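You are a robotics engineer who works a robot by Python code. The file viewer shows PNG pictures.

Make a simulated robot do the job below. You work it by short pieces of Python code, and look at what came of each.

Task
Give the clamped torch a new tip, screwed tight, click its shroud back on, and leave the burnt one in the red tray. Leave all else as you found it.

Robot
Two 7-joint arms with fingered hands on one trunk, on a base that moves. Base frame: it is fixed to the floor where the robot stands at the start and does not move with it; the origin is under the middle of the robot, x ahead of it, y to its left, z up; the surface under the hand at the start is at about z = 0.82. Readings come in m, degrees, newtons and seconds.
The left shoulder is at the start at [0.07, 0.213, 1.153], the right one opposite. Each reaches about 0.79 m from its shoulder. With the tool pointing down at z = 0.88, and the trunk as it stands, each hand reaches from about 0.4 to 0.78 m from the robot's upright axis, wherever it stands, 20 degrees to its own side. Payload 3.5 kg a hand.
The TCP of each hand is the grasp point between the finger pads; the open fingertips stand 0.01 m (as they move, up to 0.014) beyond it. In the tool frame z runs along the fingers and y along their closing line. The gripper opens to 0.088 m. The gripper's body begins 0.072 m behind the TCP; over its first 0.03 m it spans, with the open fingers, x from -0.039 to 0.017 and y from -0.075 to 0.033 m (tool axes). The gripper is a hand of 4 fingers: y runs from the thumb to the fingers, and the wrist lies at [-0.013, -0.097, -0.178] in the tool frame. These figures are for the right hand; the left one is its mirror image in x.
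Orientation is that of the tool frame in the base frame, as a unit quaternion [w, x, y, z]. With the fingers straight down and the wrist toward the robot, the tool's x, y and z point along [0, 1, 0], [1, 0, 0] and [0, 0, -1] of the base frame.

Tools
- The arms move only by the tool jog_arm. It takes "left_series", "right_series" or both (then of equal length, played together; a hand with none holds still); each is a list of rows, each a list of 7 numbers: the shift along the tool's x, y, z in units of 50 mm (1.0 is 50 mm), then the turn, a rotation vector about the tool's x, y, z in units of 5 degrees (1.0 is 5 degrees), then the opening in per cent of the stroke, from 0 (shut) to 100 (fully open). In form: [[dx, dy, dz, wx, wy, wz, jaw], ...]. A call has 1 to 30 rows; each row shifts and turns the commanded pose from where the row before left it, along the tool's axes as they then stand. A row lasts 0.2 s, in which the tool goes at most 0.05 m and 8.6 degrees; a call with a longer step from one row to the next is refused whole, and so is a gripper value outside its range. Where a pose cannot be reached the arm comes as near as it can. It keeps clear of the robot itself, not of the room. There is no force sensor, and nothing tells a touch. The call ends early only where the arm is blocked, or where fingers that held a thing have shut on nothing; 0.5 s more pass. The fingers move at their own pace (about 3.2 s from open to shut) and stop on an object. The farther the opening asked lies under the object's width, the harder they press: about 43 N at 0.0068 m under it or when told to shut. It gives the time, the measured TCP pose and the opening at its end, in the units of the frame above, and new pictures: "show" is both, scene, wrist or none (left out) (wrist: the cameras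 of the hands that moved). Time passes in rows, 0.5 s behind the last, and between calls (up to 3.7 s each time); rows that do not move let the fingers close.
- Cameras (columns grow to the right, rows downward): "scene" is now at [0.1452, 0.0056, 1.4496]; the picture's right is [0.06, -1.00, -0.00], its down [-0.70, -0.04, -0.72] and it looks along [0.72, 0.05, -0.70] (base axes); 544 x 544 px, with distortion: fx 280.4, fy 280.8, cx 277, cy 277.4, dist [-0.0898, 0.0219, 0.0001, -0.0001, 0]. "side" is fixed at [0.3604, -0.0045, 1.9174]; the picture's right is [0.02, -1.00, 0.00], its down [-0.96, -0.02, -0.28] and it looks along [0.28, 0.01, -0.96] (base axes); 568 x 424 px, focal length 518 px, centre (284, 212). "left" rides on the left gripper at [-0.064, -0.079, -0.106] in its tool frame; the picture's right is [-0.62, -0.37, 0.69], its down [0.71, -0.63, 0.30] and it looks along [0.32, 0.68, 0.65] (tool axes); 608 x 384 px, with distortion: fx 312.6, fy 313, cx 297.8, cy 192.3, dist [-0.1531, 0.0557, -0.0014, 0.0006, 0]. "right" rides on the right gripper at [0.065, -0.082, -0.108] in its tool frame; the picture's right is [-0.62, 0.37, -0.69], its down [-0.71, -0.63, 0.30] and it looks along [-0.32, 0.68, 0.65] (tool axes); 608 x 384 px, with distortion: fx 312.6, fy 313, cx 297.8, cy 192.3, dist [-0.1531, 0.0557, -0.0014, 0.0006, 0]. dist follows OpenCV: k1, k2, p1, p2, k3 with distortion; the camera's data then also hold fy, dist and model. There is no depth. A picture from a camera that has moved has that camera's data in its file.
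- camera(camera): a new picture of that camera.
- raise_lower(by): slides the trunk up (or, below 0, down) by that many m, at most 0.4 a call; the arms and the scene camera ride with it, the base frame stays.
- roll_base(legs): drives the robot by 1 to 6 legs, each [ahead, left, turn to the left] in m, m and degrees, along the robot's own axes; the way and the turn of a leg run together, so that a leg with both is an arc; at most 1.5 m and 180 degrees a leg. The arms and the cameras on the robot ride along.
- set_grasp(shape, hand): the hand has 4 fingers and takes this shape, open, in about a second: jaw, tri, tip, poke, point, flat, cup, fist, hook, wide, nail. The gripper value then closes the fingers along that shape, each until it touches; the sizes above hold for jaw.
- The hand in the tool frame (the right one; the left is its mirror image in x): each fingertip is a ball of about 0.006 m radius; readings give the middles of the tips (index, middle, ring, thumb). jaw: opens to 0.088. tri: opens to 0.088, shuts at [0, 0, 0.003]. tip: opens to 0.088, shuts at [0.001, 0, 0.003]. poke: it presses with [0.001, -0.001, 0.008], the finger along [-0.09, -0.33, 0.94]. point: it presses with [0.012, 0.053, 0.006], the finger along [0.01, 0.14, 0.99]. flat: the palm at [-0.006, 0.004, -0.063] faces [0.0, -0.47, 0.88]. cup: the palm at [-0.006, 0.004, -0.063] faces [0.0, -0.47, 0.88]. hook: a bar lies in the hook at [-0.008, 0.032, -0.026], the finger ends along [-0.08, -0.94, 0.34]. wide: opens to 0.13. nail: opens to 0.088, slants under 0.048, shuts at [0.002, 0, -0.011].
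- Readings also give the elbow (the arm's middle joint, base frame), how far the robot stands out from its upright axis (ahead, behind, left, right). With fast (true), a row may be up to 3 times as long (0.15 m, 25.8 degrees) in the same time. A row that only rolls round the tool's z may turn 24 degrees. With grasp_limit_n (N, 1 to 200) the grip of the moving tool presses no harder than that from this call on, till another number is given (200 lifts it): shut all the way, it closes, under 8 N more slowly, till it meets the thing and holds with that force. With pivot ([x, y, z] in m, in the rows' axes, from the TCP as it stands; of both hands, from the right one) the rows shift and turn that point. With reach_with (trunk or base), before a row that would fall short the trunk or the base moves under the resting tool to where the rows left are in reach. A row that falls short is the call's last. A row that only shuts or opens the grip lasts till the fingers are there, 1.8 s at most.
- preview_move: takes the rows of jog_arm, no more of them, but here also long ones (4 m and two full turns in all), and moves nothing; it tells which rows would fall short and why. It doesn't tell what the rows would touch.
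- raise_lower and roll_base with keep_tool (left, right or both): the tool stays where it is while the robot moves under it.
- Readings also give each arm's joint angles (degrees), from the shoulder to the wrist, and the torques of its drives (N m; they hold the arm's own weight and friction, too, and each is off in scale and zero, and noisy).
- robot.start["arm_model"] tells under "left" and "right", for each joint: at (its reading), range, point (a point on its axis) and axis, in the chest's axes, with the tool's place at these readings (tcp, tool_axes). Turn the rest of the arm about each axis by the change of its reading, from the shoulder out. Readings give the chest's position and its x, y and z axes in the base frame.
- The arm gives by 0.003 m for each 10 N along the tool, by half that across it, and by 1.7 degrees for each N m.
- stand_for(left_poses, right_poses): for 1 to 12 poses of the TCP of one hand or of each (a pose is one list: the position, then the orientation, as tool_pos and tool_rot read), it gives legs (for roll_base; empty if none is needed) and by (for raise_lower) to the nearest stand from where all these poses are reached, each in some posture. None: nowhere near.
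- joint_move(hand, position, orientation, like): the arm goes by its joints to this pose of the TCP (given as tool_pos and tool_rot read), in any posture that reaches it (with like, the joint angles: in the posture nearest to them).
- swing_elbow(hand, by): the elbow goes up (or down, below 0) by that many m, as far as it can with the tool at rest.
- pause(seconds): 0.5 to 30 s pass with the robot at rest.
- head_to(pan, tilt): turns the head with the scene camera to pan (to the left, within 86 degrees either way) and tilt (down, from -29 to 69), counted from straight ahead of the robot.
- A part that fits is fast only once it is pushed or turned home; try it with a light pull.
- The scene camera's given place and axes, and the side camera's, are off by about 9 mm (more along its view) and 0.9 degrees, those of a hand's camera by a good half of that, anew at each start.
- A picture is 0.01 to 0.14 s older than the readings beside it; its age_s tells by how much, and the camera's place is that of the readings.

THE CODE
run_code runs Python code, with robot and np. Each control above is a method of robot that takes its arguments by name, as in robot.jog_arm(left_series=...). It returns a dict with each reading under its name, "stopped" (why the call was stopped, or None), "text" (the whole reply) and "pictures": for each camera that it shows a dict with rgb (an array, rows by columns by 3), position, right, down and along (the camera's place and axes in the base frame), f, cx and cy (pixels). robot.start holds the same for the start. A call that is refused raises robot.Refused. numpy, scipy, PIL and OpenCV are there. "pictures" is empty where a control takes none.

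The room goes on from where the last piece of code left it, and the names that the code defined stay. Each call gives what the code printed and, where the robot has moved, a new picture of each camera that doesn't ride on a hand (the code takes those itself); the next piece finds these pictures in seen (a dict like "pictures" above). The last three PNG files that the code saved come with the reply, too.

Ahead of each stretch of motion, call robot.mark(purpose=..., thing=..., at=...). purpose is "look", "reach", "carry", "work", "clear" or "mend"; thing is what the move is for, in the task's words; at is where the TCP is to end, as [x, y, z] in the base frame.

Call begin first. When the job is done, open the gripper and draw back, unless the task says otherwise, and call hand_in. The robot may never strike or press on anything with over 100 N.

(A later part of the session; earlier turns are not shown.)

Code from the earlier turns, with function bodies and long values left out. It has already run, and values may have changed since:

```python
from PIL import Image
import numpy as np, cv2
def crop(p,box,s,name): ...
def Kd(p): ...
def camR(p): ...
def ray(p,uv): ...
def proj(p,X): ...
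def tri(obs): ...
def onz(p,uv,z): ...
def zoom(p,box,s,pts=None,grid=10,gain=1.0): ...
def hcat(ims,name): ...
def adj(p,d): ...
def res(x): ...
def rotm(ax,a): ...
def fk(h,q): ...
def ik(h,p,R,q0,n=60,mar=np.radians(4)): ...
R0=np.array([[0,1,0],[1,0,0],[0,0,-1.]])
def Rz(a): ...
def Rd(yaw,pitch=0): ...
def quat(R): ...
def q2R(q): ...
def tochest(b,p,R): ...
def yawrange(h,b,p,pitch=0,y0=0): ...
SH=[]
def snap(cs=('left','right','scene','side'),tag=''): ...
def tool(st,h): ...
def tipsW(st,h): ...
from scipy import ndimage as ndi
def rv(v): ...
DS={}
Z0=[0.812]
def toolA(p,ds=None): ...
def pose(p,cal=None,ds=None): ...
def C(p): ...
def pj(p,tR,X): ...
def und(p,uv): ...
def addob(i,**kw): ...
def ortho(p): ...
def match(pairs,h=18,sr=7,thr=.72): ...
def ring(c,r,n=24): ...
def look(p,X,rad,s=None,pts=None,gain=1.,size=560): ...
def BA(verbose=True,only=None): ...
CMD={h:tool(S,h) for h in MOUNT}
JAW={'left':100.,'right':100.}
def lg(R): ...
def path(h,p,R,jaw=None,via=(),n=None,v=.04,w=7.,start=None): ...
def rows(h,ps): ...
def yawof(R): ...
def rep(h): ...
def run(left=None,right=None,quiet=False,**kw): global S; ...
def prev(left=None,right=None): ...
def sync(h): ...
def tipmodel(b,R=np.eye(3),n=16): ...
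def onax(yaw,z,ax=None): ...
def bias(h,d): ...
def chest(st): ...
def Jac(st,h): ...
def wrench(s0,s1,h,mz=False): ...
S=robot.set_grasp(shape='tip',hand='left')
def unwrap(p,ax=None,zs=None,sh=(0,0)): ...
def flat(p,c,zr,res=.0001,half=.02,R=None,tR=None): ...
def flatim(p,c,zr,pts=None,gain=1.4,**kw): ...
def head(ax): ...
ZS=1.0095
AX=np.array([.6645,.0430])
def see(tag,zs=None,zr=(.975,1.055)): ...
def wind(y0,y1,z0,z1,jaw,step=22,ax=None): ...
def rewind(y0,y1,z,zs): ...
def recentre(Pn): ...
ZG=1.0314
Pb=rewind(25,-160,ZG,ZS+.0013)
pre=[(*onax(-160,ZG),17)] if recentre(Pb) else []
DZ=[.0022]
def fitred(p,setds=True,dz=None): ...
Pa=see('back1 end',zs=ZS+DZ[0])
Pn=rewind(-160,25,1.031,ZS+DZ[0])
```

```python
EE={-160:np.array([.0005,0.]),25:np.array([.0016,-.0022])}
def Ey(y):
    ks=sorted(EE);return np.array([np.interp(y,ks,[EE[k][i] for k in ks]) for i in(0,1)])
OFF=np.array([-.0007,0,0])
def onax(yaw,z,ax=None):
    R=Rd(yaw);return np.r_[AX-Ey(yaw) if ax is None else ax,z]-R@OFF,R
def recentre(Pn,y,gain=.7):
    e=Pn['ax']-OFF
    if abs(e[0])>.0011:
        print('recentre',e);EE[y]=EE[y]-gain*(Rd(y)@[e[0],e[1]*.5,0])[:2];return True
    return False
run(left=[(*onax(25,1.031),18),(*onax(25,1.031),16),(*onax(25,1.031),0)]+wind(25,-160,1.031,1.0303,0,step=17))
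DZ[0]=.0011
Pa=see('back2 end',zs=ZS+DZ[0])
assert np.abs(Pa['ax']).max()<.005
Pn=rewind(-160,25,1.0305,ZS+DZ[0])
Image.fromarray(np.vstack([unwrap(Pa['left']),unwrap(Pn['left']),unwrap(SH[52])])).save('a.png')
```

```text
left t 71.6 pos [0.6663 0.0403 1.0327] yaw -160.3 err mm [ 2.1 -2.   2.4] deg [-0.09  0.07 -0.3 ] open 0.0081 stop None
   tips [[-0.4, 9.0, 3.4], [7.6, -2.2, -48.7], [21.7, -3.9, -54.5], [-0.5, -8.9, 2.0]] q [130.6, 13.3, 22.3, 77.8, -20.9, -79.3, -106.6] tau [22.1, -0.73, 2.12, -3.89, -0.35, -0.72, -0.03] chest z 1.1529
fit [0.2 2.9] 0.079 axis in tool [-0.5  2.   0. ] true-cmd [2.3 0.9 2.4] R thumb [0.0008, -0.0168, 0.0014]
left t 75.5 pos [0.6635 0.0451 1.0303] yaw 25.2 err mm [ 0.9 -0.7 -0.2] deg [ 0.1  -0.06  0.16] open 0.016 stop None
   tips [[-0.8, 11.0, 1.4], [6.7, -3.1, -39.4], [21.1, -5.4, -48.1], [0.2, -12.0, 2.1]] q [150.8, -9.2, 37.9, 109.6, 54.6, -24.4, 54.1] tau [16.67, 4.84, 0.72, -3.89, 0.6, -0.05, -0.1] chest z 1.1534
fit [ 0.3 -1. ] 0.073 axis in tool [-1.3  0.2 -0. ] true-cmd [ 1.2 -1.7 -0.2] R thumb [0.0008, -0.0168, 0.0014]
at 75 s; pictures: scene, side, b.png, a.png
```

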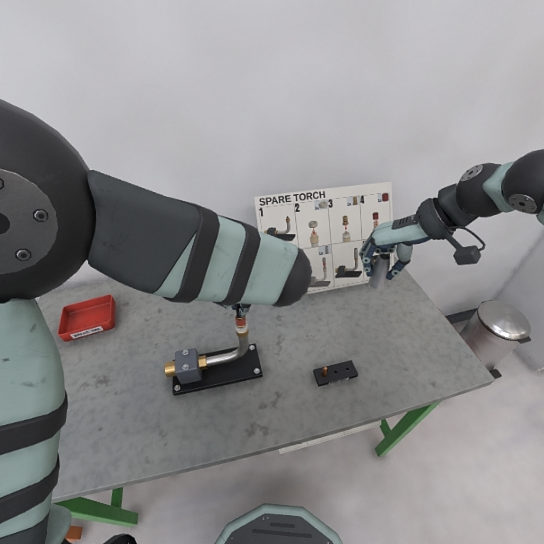

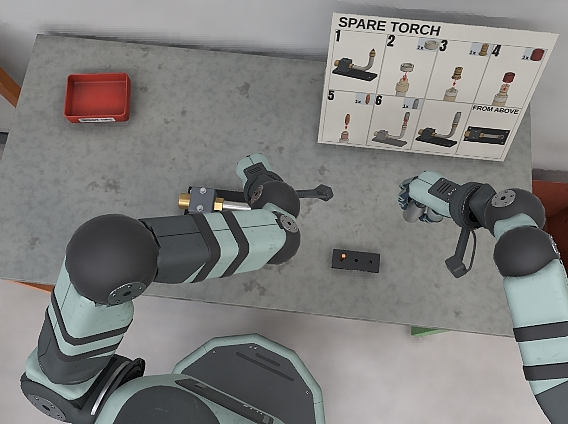

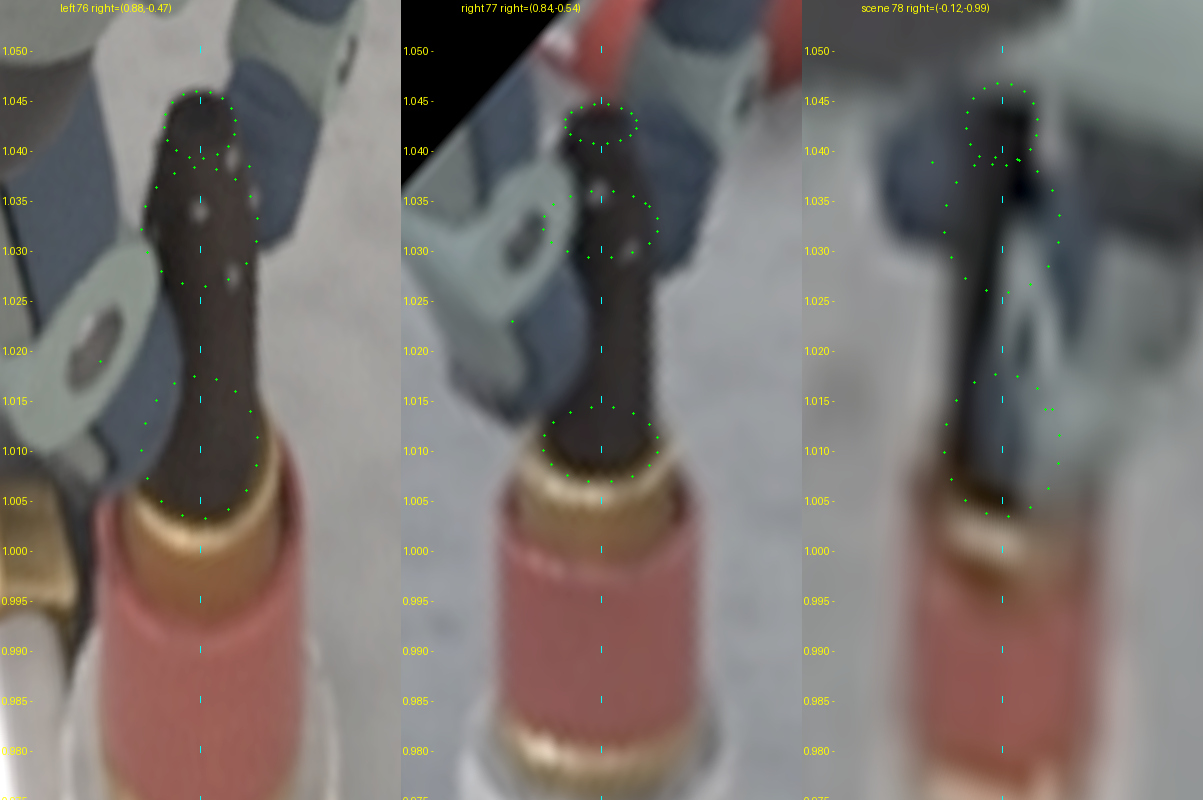

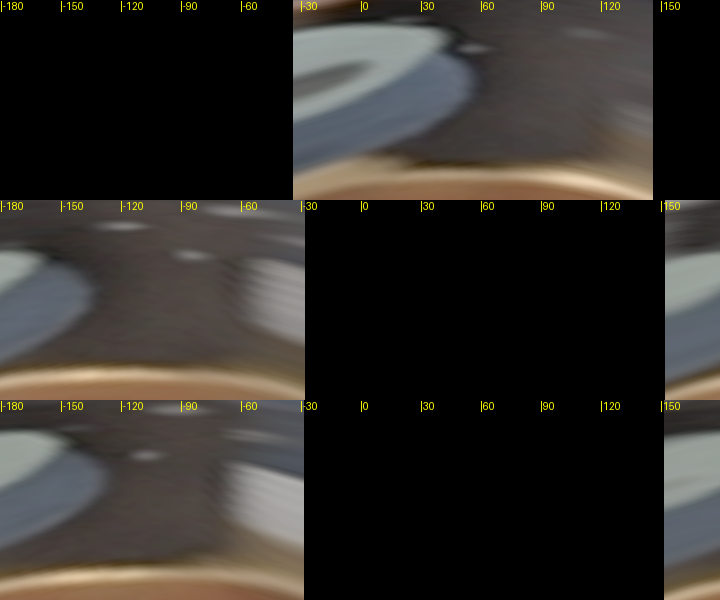

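```python
run(left=[(*onax(25,1.0305),0)]+wind(25,-160,1.0305,1.030,0,step=17))
DZ[0]=.0006
Pa=see('back3 end',zs=ZS+DZ[0])
assert np.abs(Pa['ax']).max()<.005
Pb=rewind(-160,25,1.030,ZS+DZ[0])
assert np.abs(Pb['ax']).max()<.004
pre=[(*onax(25,1.030),17)] if recentre(Pb,25) else []
run(left=pre+[(*onax(25,1.030),0)]+wind(25,-160,1.030,1.0295,0,step=17))
DZ[0]=0
Pn=see('back4 end',zr=(.96,1.055))
Image.fromarray(np.vstack([unwrap(Pa['left']),unwrap(Pb['left']),unwrap(Pn['left']),unwrap(SH[37]),unwrap(SH[22])])).save('a.png')
```

```text
left t 79.3 pos [0.6643 0.039  1.0304] yaw -160.5 err mm [ 0.1 -3.3  0.4] deg [-0.16 -0.03 -0.46] open 0.0091 stop None
   tips [[-1.0, 8.9, 3.4], [7.2, -1.8, -49.2], [20.7, -3.5, -54.9], [-2.4, -9.6, 1.9]] q [130.4, 13.4, 22.8, 77.5, -19.9, -79.5, -107.5] tau [23.04, -0.22, 2.35, -4.72, -0.34, -0.3, -0.14] chest z 1.1522
fit [1.6 1.9] 0.079 axis in tool [-2.4  0.6 -0. ] true-cmd [ 1.7 -1.4  0.4] R thumb [0.0008, -0.0168, 0.0014]
left t 83.0 pos [0.6638 0.0446 1.0306] yaw 24.8 err mm [ 1.2 -1.2  0.6] deg [ 0.28  0.23 -0.19] open 0.0208 stop None
   tips [[0.6, 15.3, 2.9], [7.1, -2.8, -40.2], [20.8, -5.8, -47.5], [0.3, -16.6, 2.6]] q [151.0, -9.2, 38.0, 109.7, 54.6, -24.5, 53.7] tau [15.86, 4.77, 0.49, -3.41, 0.48, 0.01, -0.13] chest z 1.152
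fit [-0.4 -0.8] 0.072 axis in tool [-1.2  0.7 -0. ] true-cmd [ 0.8 -2.   0.6] R thumb [0.0008, -0.0168, 0.0014]
left t 87.1 pos [0.6649 0.0389 1.0298] yaw -160.5 err mm [ 0.7 -3.4  0.3] deg [ 0.    0.   -0.46] open 0.0083 stop None
   tips [[-3.9, 9.2, 2.4], [7.3, -2.0, -49.4], [20.8, -2.3, -54.6], [-2.0, -10.5, 3.0]] q [130.1, 13.2, 23.0, 77.2, -19.8, -79.7, -107.4] tau [22.63, -0.24, 1.76, -3.92, -0.2, -1.02, 0.1] chest z 1.152
fit [1.4 1. ] 0.077 axis in tool [-3.5  0.7  0. ] true-cmd [ 2.1 -2.4  0.3] R thumb [0.0008, -0.0168, 0.0014]
at 87 s; pictures: scene, side, b.png, a.png
```

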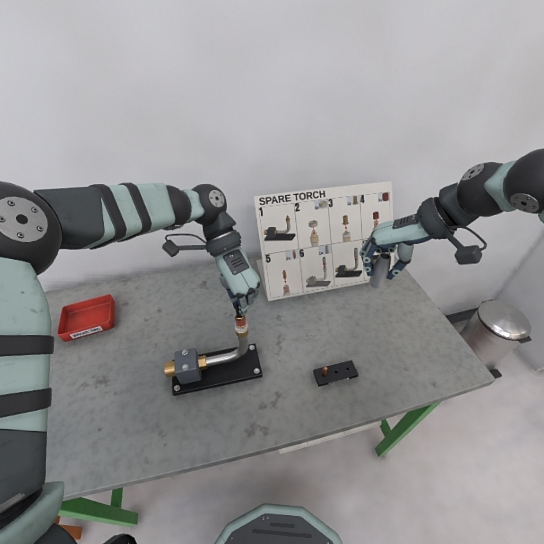

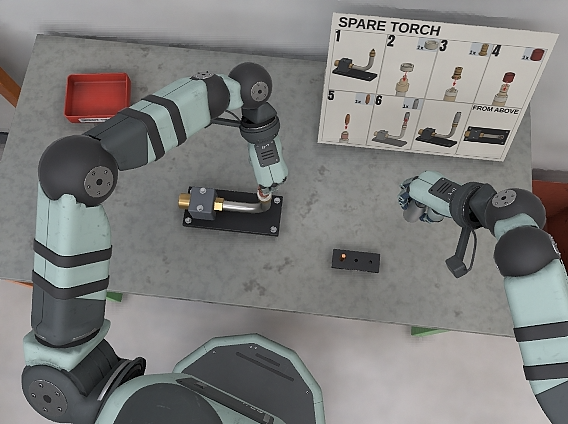

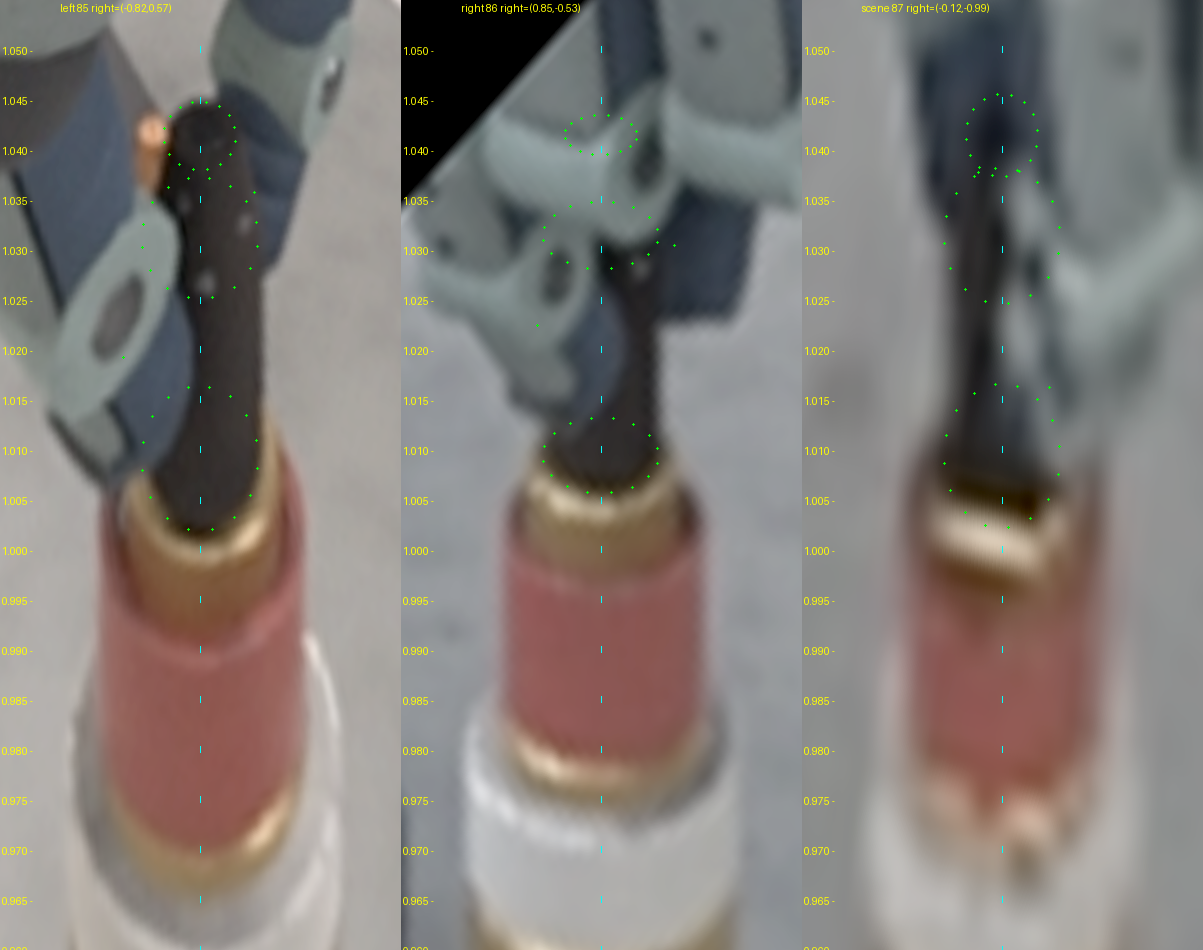

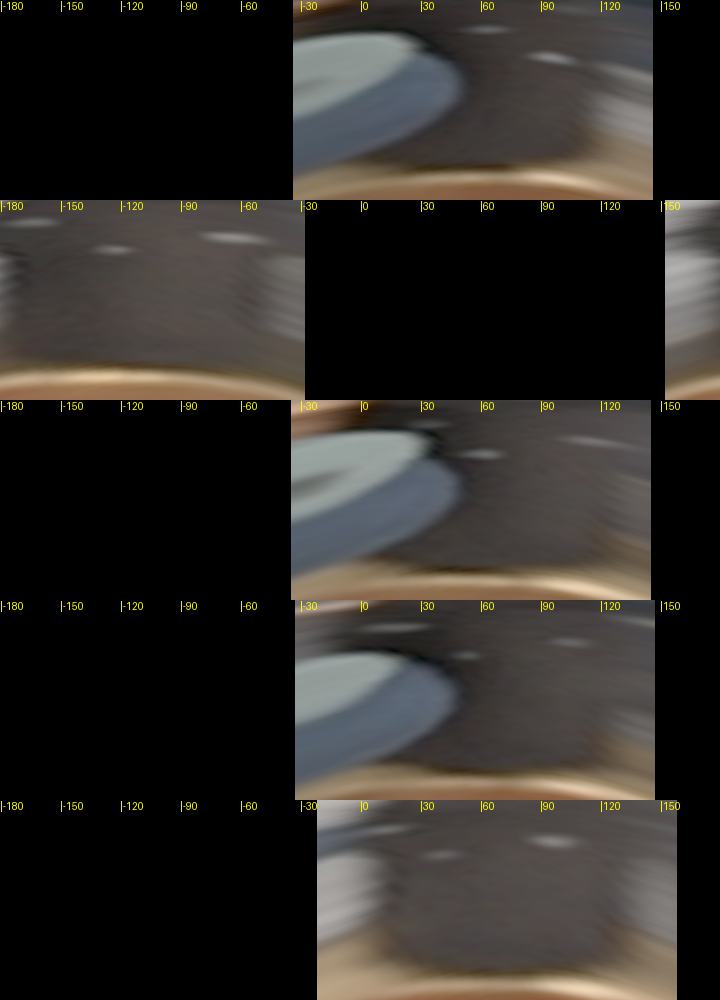

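```python
def shmodel(c,ax=np.array([0,0,1.]),n=24):
    "c: middle of the lower rim"
    ax=ax/np.linalg.norm(ax);R=rv(np.cross([0,0,1.],ax))
    return np.vstack([ring([0,0,0],.0135,n),ring([0,0,.044],.0135,n),ring([0,0,.064],.0102,n)])@R.T+c
def shpts(st,x):
    t,R=tool(st,'right');return shmodel(t+R@np.array(x[:3]),R@np.array([x[3],x[4],-1.]))
xs=[0,0,.0295,0,0]
Pn2=snap(tag='before setdown')
t,R=tool(S,'right')
hcat([look(Pn2['right'],t,80,pts=shpts(S,xs),size=800),look(Pn2['scene'],t,25,pts=shpts(S,xs),size=700)],'a.png')
hcat([look(SH[32],t,45,pts=shpts(SH[32]['st'],xs),size=720),look(SH[43],t,45,pts=shpts(SH[43]['st'],xs),size=720)],'b.png')
```

```text
shot 89 right box (204, 171, 364, 331) s 5
shot 90 scene box (355, 246, 405, 296) s 14
shot 32 left box (86, 10, 176, 100) s 8
shot 43 left box (81, 26, 171, 116) s 8
at 87 s; pictures: a.png, b.png
```

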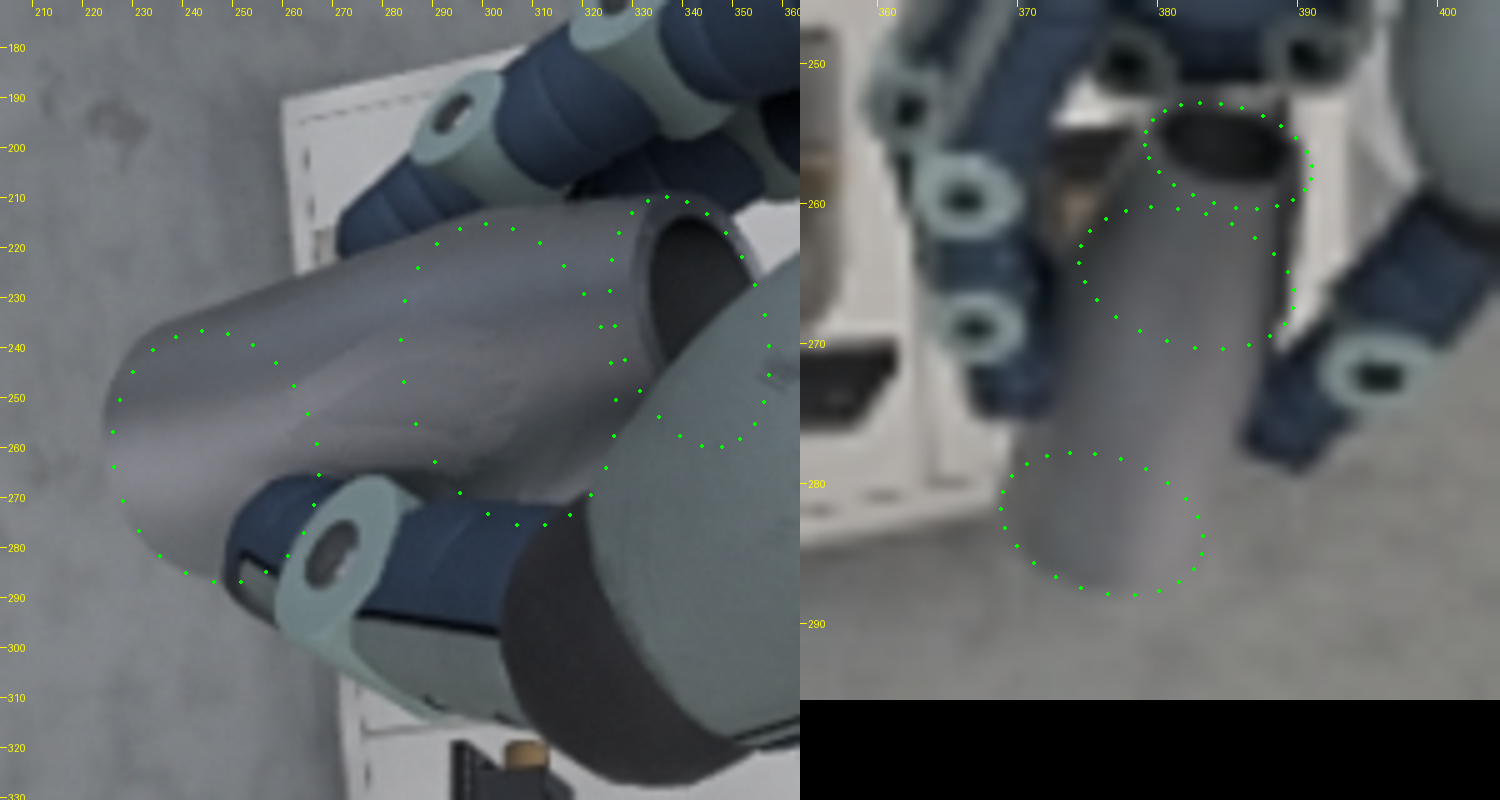

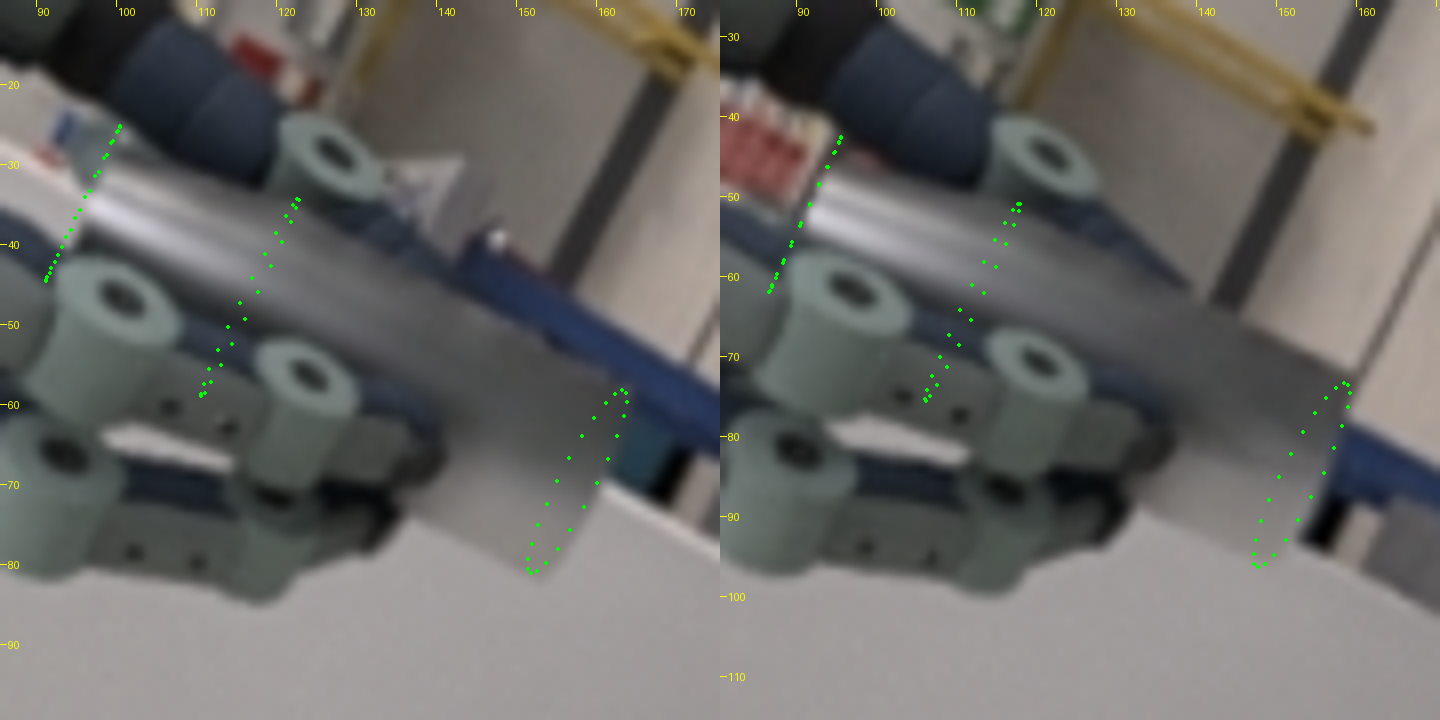

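```python
def Rh(phi,tilt=90):return Rz(phi-90)@rotm([1,0,0],np.radians(tilt))@R0
c,A=chest(S)
def ikS(h,p,R,q0=None):
    c,A=chest(S);q,e=ik(h,A.T@(np.array(p)-c)-[.003,0,0],A.T@R,np.radians(S[h+'_joint angles']) if q0 is None else q0,120)
    return q,e,c+A@fk(h,q)[3][3]
SD=np.array([.645,-.255]);RD=Rd(15)
q1,e,el=ikS('right',[*SD,.85],RD);print(np.degrees(q1).round(),e,el.round(2))
for phi in(45,60,75,90):
    q,e,el=ikS('right',[*AX,1.008],Rh(phi),q1);print(phi,np.degrees(q).round(),round(e,4),el.round(2))
prev(right=[(np.r_[SD,.9],RD,0),(np.r_[SD,.849],RD,0),(np.r_[SD,.92],RD,0),(np.r_[AX,1.008]-.06*Rh(70)[:,2],Rh(70),0),(np.r_[AX,1.008],Rh(70),0),(np.r_[AX,1.008],Rh(40),0)])
```

```text
[104.  39.  49.  90.  22.  -2. -74.] 5.326480271983939e-07 [ 0.32 -0.34  1.19]
45 [ 61.  19.  74. 115. -63.  47. -59.] 0.0 [ 0.36 -0.25  1.  ]
60 [ 67.  30.  76. 114. -35.  32. -34.] 0.0001 [ 0.34 -0.3   1.04]
75 [ 70.  33.  80. 108. -20.  11. -23.] 0.0 [ 0.33 -0.32  1.06]
90 [ 71.  32.  85.  97. -10. -12. -19.] 0.0 [ 0.34 -0.31  1.06]
every row is in reach
right fingertips at the last pose, as now bent (base frame): [[0.676, 0.033, 1.016], [0.675, 0.032, 1.001], [0.617, 0.011, 0.987], [0.654, 0.056, 1.009]]
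at 87 s; pictures: scene, side
```

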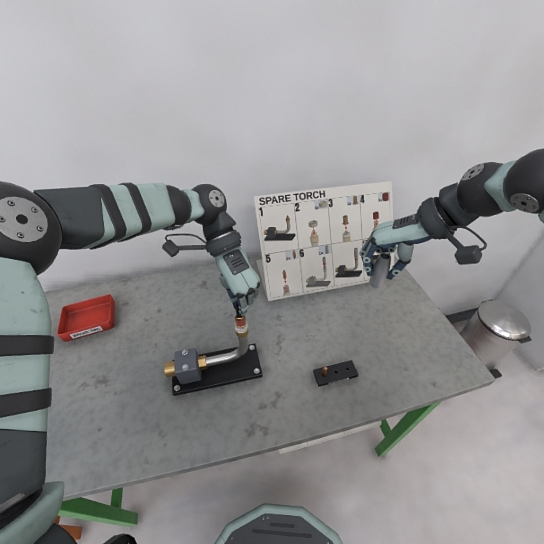

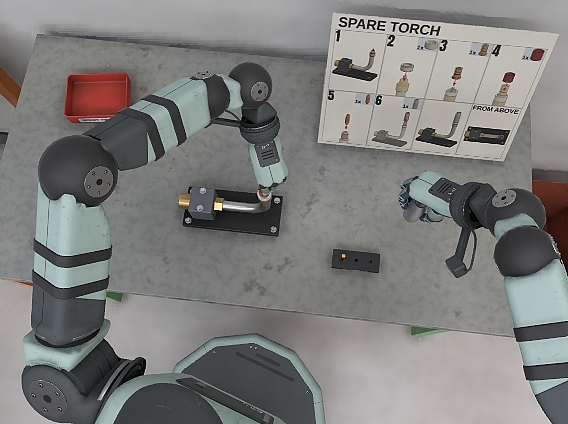

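```python
robot.mark(purpose='carry',thing='shroud',at=[*map(float,SD),.849])
ps=path('right',np.r_[SD,.866],RD,via=[np.r_[SD,.98]])+[(np.r_[SD,z],RD,0) for z in(.857,.852,.8485)]
EE[-160]=np.array([.001,-.0007])
run(right=ps,left=[(*CMD['left'],20)]*3+[(*onax(-160,1.030),20)]*(len(ps)-3))
Pn=see('shroud down')
t,R=tool(S,'right')
pts=shmodel(np.r_[t[:2],Z0[0]])
hcat([look(Pn['right'],t,90,pts=pts,size=720),look(Pn['scene'],t,25,pts=pts,size=700)],'a.png')
```

```text
left t 89.5 pos [0.6654 0.0408 1.0301] yaw -159.9 err mm [ 1.7 -2.2  0.1] deg [0.13 0.19 0.11] open 0.017 stop None
   tips [[0.2, 15.5, 3.9], [7.4, -2.8, -39.9], [21.1, -6.5, -46.4], [-1.4, -15.2, 3.1]] q [130.2, 13.4, 22.9, 77.4, -19.6, -79.6, -107.2] tau [21.28, -1.53, 2.52, -4.11, -0.37, -0.4, -0.07] chest z 1.1546
right t 89.5 pos [ 0.6419 -0.2558  0.848 ] yaw 14.7 err mm [-3.1 -0.8 -0.5] deg [ 0.59 -0.17 -0.3 ] open 0.0197 stop None
   tips [[8.5, 16.7, 4.1], [-7.1, 15.5, 2.2], [-20.6, -4.1, -55.3], [0.1, -16.3, 1.6]] q [103.3, 39.6, 50.3, 89.8, 22.2, -1.5, -74.4] tau [13.72, -1.48, 5.62, -2.05, -0.64, 0.11, -0.06] chest z 1.1546
fit [-0.1  1. ] 0.075 axis in tool [-1.4  0.3  0. ] true-cmd [ 1.6 -1.2  0.1] R thumb [0.0001, -0.0163, 0.0016]
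shot 93 right box (194, 161, 374, 341) s 4
shot 94 scene box (334, 305, 384, 355) s 14
at 90 s; pictures: scene, side, b.png, a.png
```

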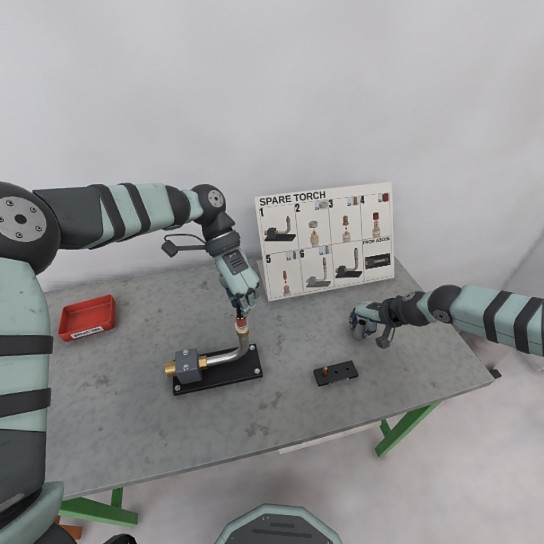

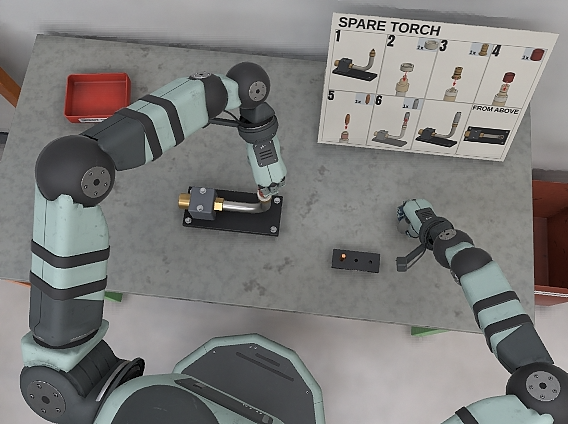

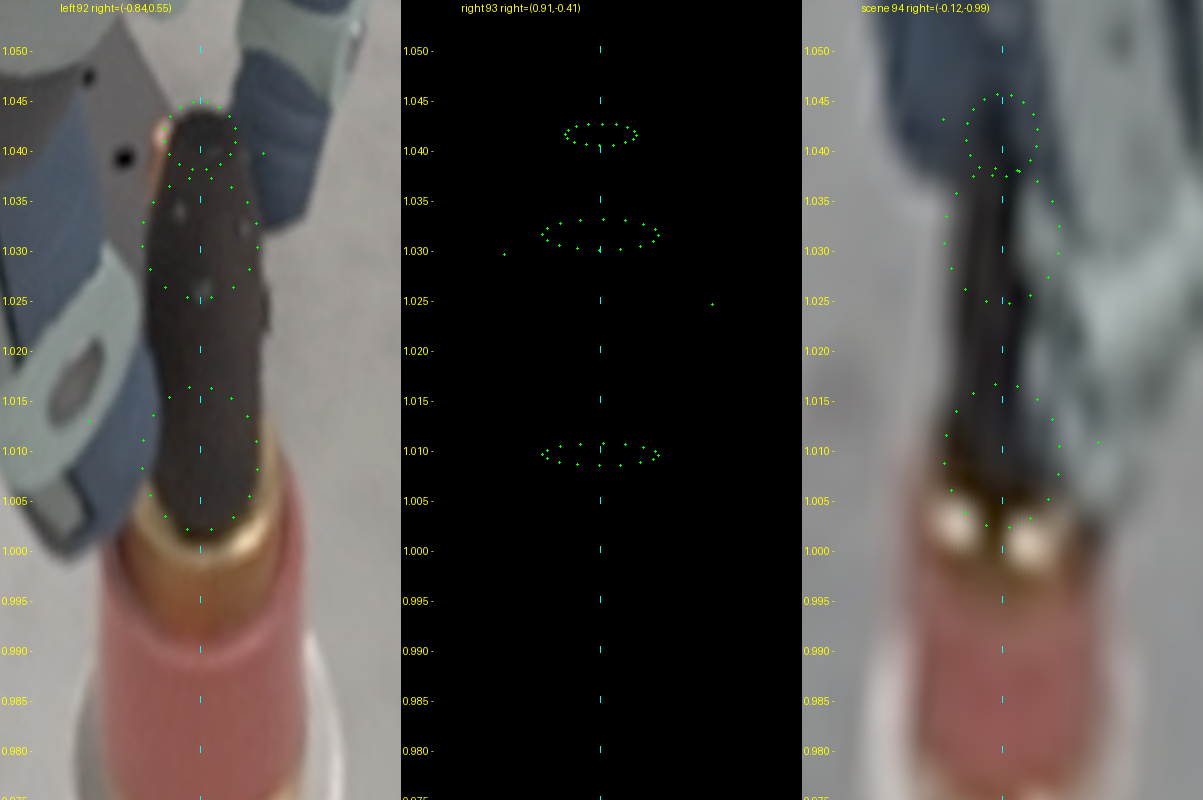

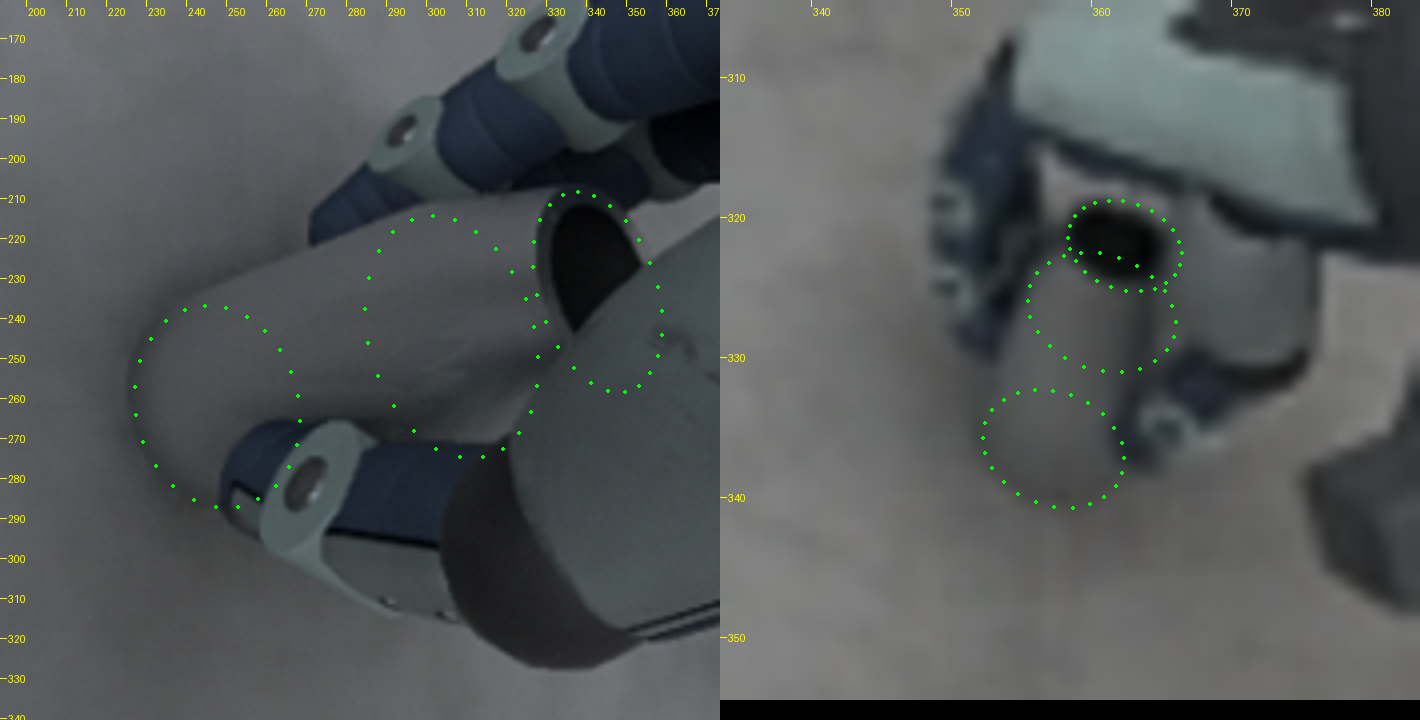

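```python
robot.mark(purpose='clear',thing='shroud',at=[*map(float,SD),.92])
run(right=[(np.r_[SD,.8475],RD,0),(np.r_[SD,.8475],RD,50)]+[(np.r_[SD,z],RD,j) for z,j in((.858,54),(.878,58),(.903,62),(.92,66))])
Pn=snap(tag='shroud standing')
t,R=tool(S,'right');pts=shmodel(np.r_[.6419,-.2558,Z0[0]])
hcat([look(Pn['right'],[.6419,-.2558,.86],60,pts=pts,size=720),look(Pn['scene'],[.6419,-.2558,.86],25,pts=pts,size=700)],'a.png')
```

```text
right t 92.3 pos [ 0.6421 -0.2544  0.918 ] yaw 14.8 err mm [-2.9  0.6 -2. ] deg [ 0.52 -0.26 -0.21] open 0.0586 stop None
   tips [[8.4, 35.6, 4.7], [-7.5, 34.8, 2.6], [-20.2, -5.6, -47.2], [-0.6, -35.1, 3.0]] q [113.7, 40.8, 50.9, 93.7, 29.2, -5.9, -70.2] tau [13.92, -2.77, 6.41, -2.07, -0.88, 0.14, 0.0] chest z 1.1545
shot 96 right box (161, 212, 281, 332) s 6
shot 97 scene box (335, 302, 385, 352) s 14
at 92 s; pictures: scene, side, a.png
```

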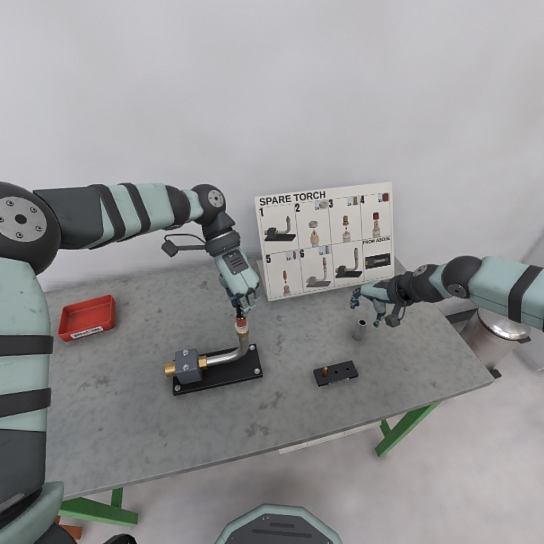

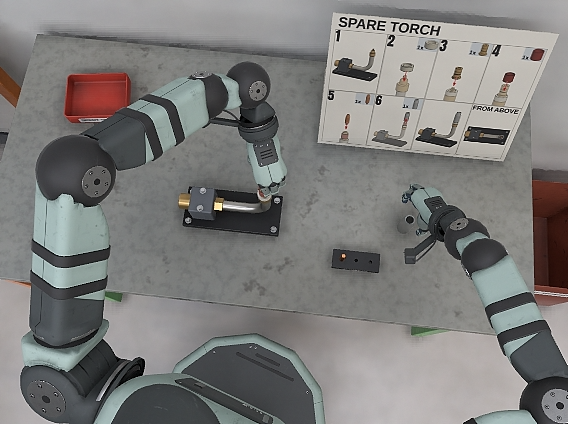

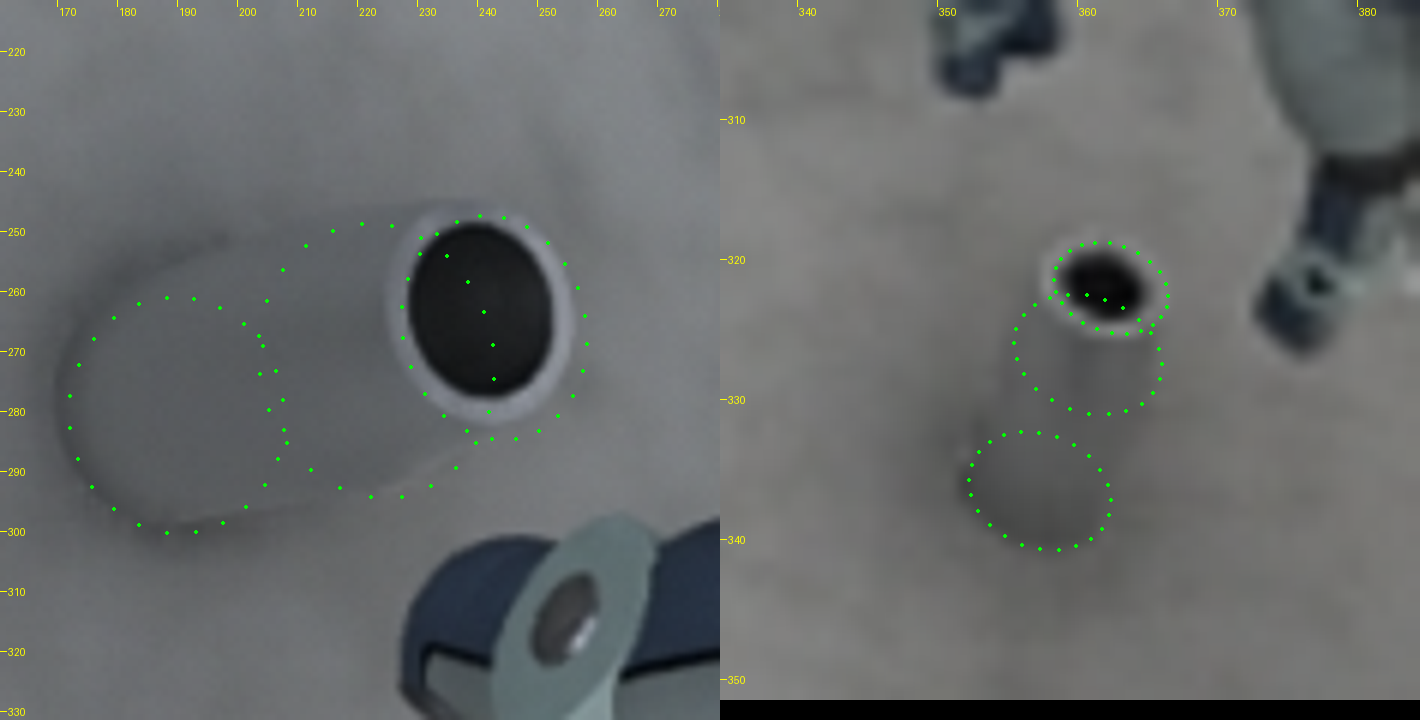

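```python
addob(96,shr=(240.8,263.2));SHR_scene=(361.9,322.0)
print(onz(C(SH[96]),(240.8,263.2),Z0[0]+.064),onz(C(SH[97]),SHR_scene,Z0[0]+.064))
PHI=70;RH=Rh(PHI);ZB=1.0075
robot.mark(purpose='reach',thing='brass tip holder of the torch',at=[*map(float,AX),ZB])
S=robot.set_grasp(shape='tip',hand='right');JAW['right']=100
CMD['right']=(CMD['right'][0]+[-.002,0,-.001],rv(np.radians([.3,-.2,-.2]))@CMD['right'][1])
pre=np.r_[AX,ZB]-.05*RH[:,2]
ps=path('right',pre,RH,jaw=38,via=[np.r_[SD,1.0],pre-.04*RH[:,2]],w=8);print(len(ps))
run(right=ps)
Pn=snap(tag='side pre')
p=Pn['right'];pts=np.vstack([head(AX),tipmodel(np.r_[AX,ZS]),tipsW(S,'right')[[0,3]]])
zoom(p,(0,0,608,384),2,grid=50).save('a.png')
hcat([look(p,[*AX,1.01],70,pts=pts,size=840),look(Pn['scene'],[*AX,1.01],45,pts=tipsW(S,'right'),size=720)],'b.png')
```

```text
[ 0.64142825 -0.25365826  0.88339032] [ 0.64250663 -0.25460809  0.88339032]
14
right t 96.5 pos [ 0.6471 -0.0016  1.0067] yaw -20.3 err mm [-0.3  2.4 -0.8] deg [-0.05  0.36 -0.28] open 0.0345 stop None
   tips [[-0.1, 23.1, 3.5], [-7.5, -3.4, -39.1], [-20.7, -5.6, -45.7], [-0.4, -24.2, 3.1]] q [72.0, 41.4, 74.9, 114.2, -25.5, 13.4, -23.9] tau [12.12, 0.27, 6.57, 2.0, -1.32, -0.2, -0.08] chest z 1.1514
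shot 100 right box (155, 191, 295, 331) s 6
shot 101 scene box (194, 270, 284, 360) s 8
at 96 s; pictures: scene, side, a.png, b.png
```

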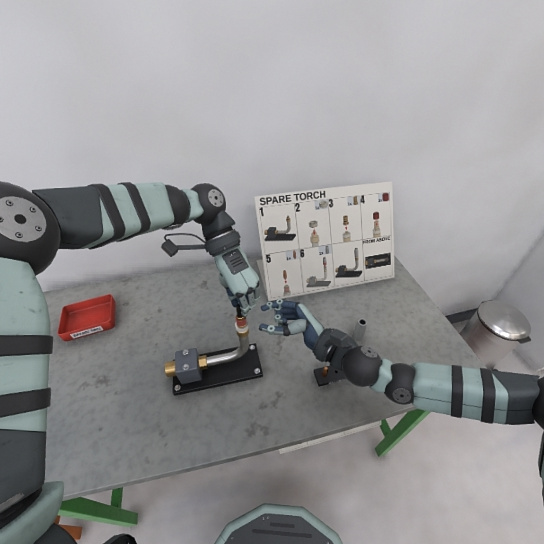

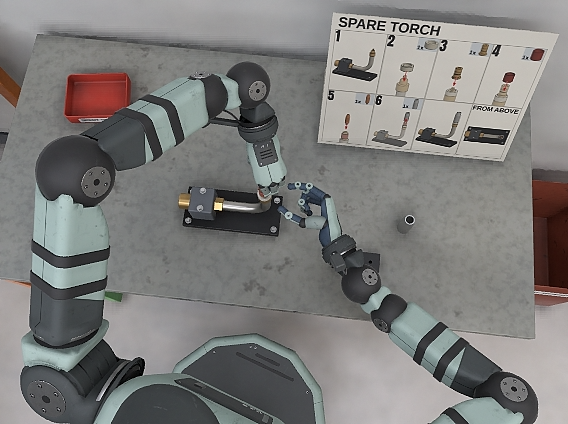

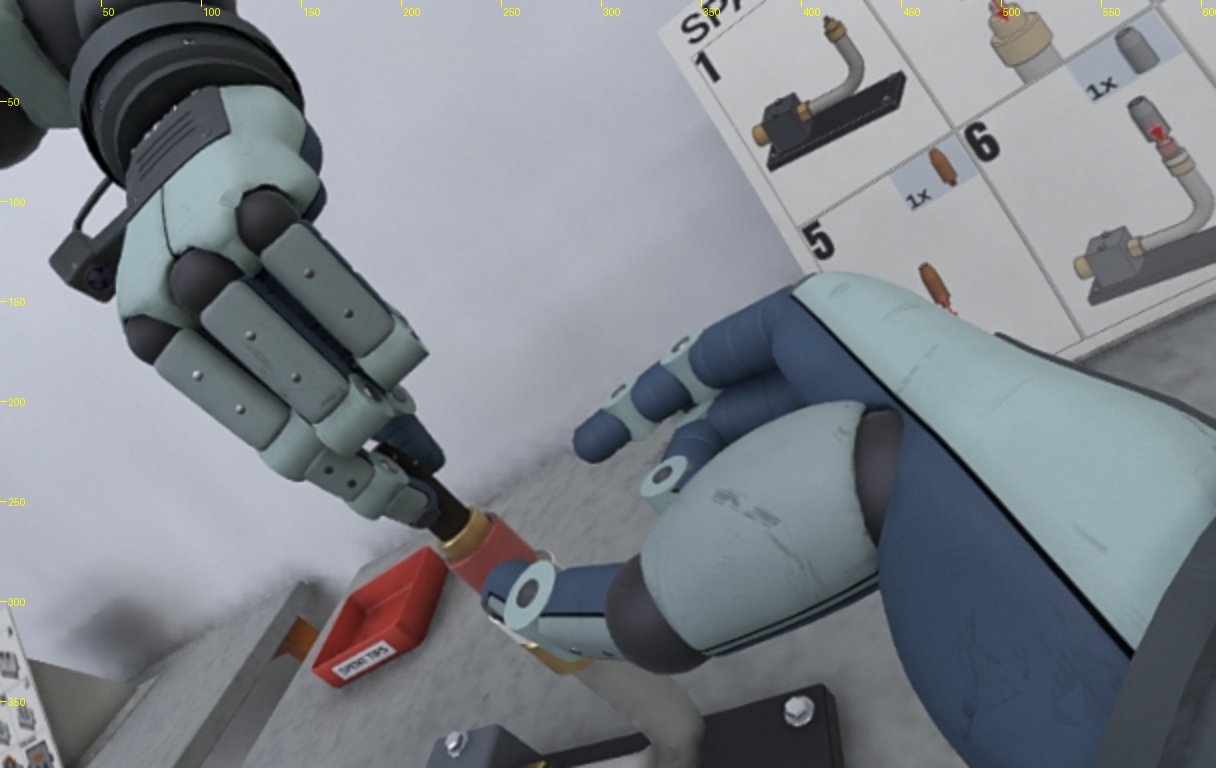

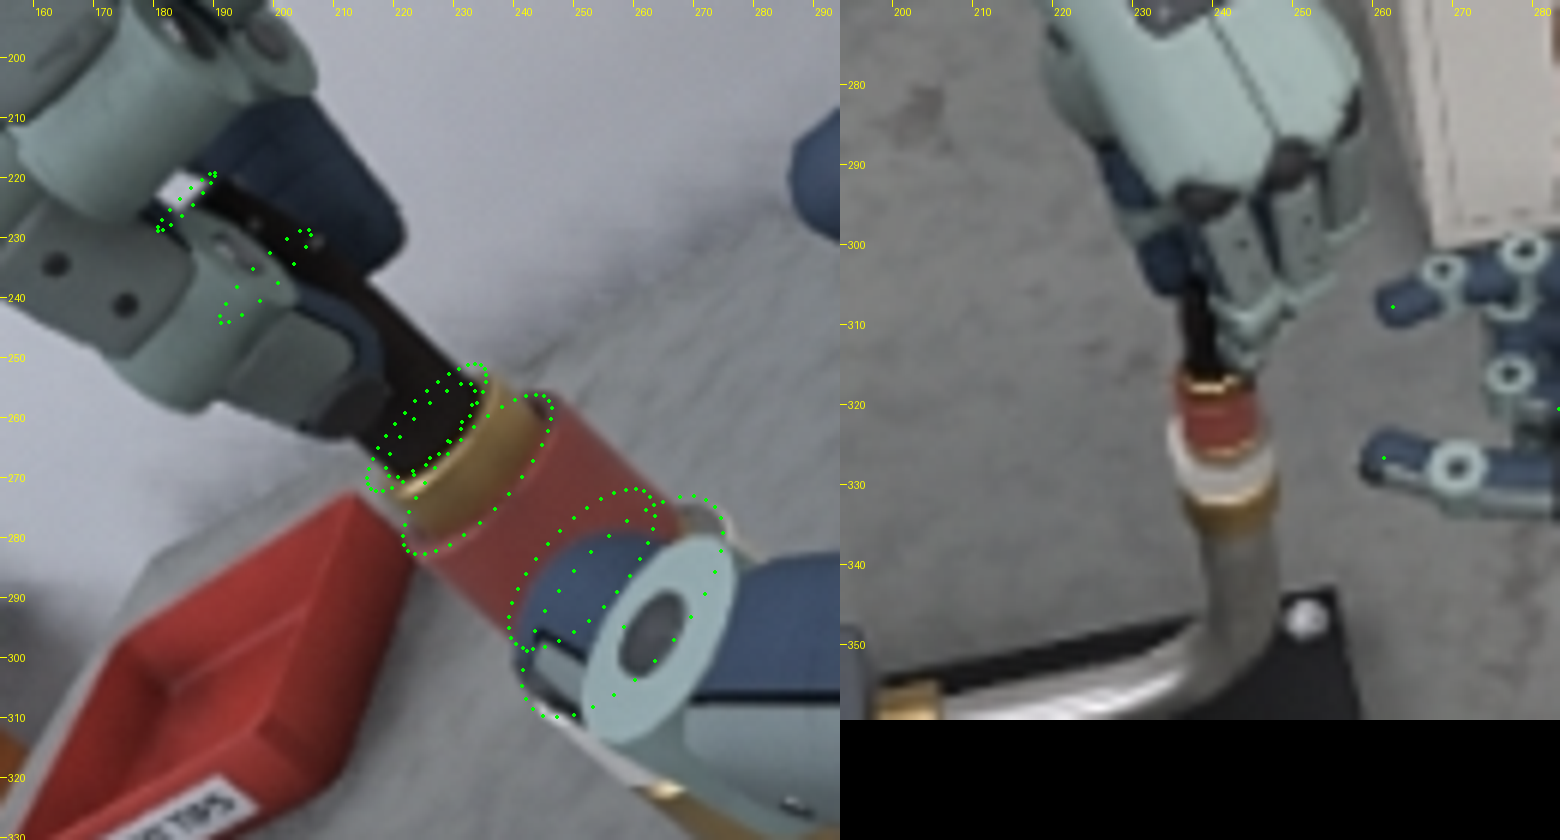

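```python
CMD['right']=(np.array([.6471,-.0016,1.007]),RH)
ZB=1.0085
def side(phi,back=.0025,z=None):
    R=Rh(phi);return np.r_[AX,z or ZB]-back*R[:,2],R
run(right=path('right',*side(PHI),jaw=30,v=.018))
def see2(tag,zs=None,zr=(.965,1.055),fit=False):
    Pn=snap(('left','right','scene'),tag=tag)
    for h in('left','right'):
        t,R=tool(S,h);print(h,'axis in tool',((np.r_[AX,t[2]]-t)@R*1e3).round(1),'tips rel',((tipsW(S,h)[[0,3]]-np.r_[AX,1.0])*1e3).round(1).tolist())
    pts=np.vstack([tipmodel(np.r_[AX,zs or ZS]),tipsW(S,'right')[[0,3]]])
    hcat([flatim(Pn[c],AX,zr,pts,half=.026) for c in('left','right','scene')],'b.png');return Pn
Pn=see2('side around')
```

```text
right t 98.4 pos [0.6626 0.0383 1.0088] yaw -20.3 err mm [-1.  -2.4  0.3] deg [-0.05  0.36 -0.28] open 0.0267 stop None
   tips [[0.0, 20.0, 3.9], [-6.9, -3.3, -40.1], [-20.7, -5.6, -45.7], [0.4, -20.1, 1.4]] q [71.8, 33.3, 75.4, 110.9, -25.9, 18.2, -24.1] tau [13.4, 0.58, 6.93, 2.29, -1.15, -0.34, 0.01] chest z 1.1514
left axis in tool [-1.8  1.6  0. ] tips rel [[-12.4, -6.7, 28.2], [15.9, 5.3, 29.0]]
right axis in tool [0.  0.2 5.1] tips rel [[18.2, -8.0, 8.7], [-20.3, 3.6, 9.3]]
at 98 s; pictures: scene, side, b.png
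```

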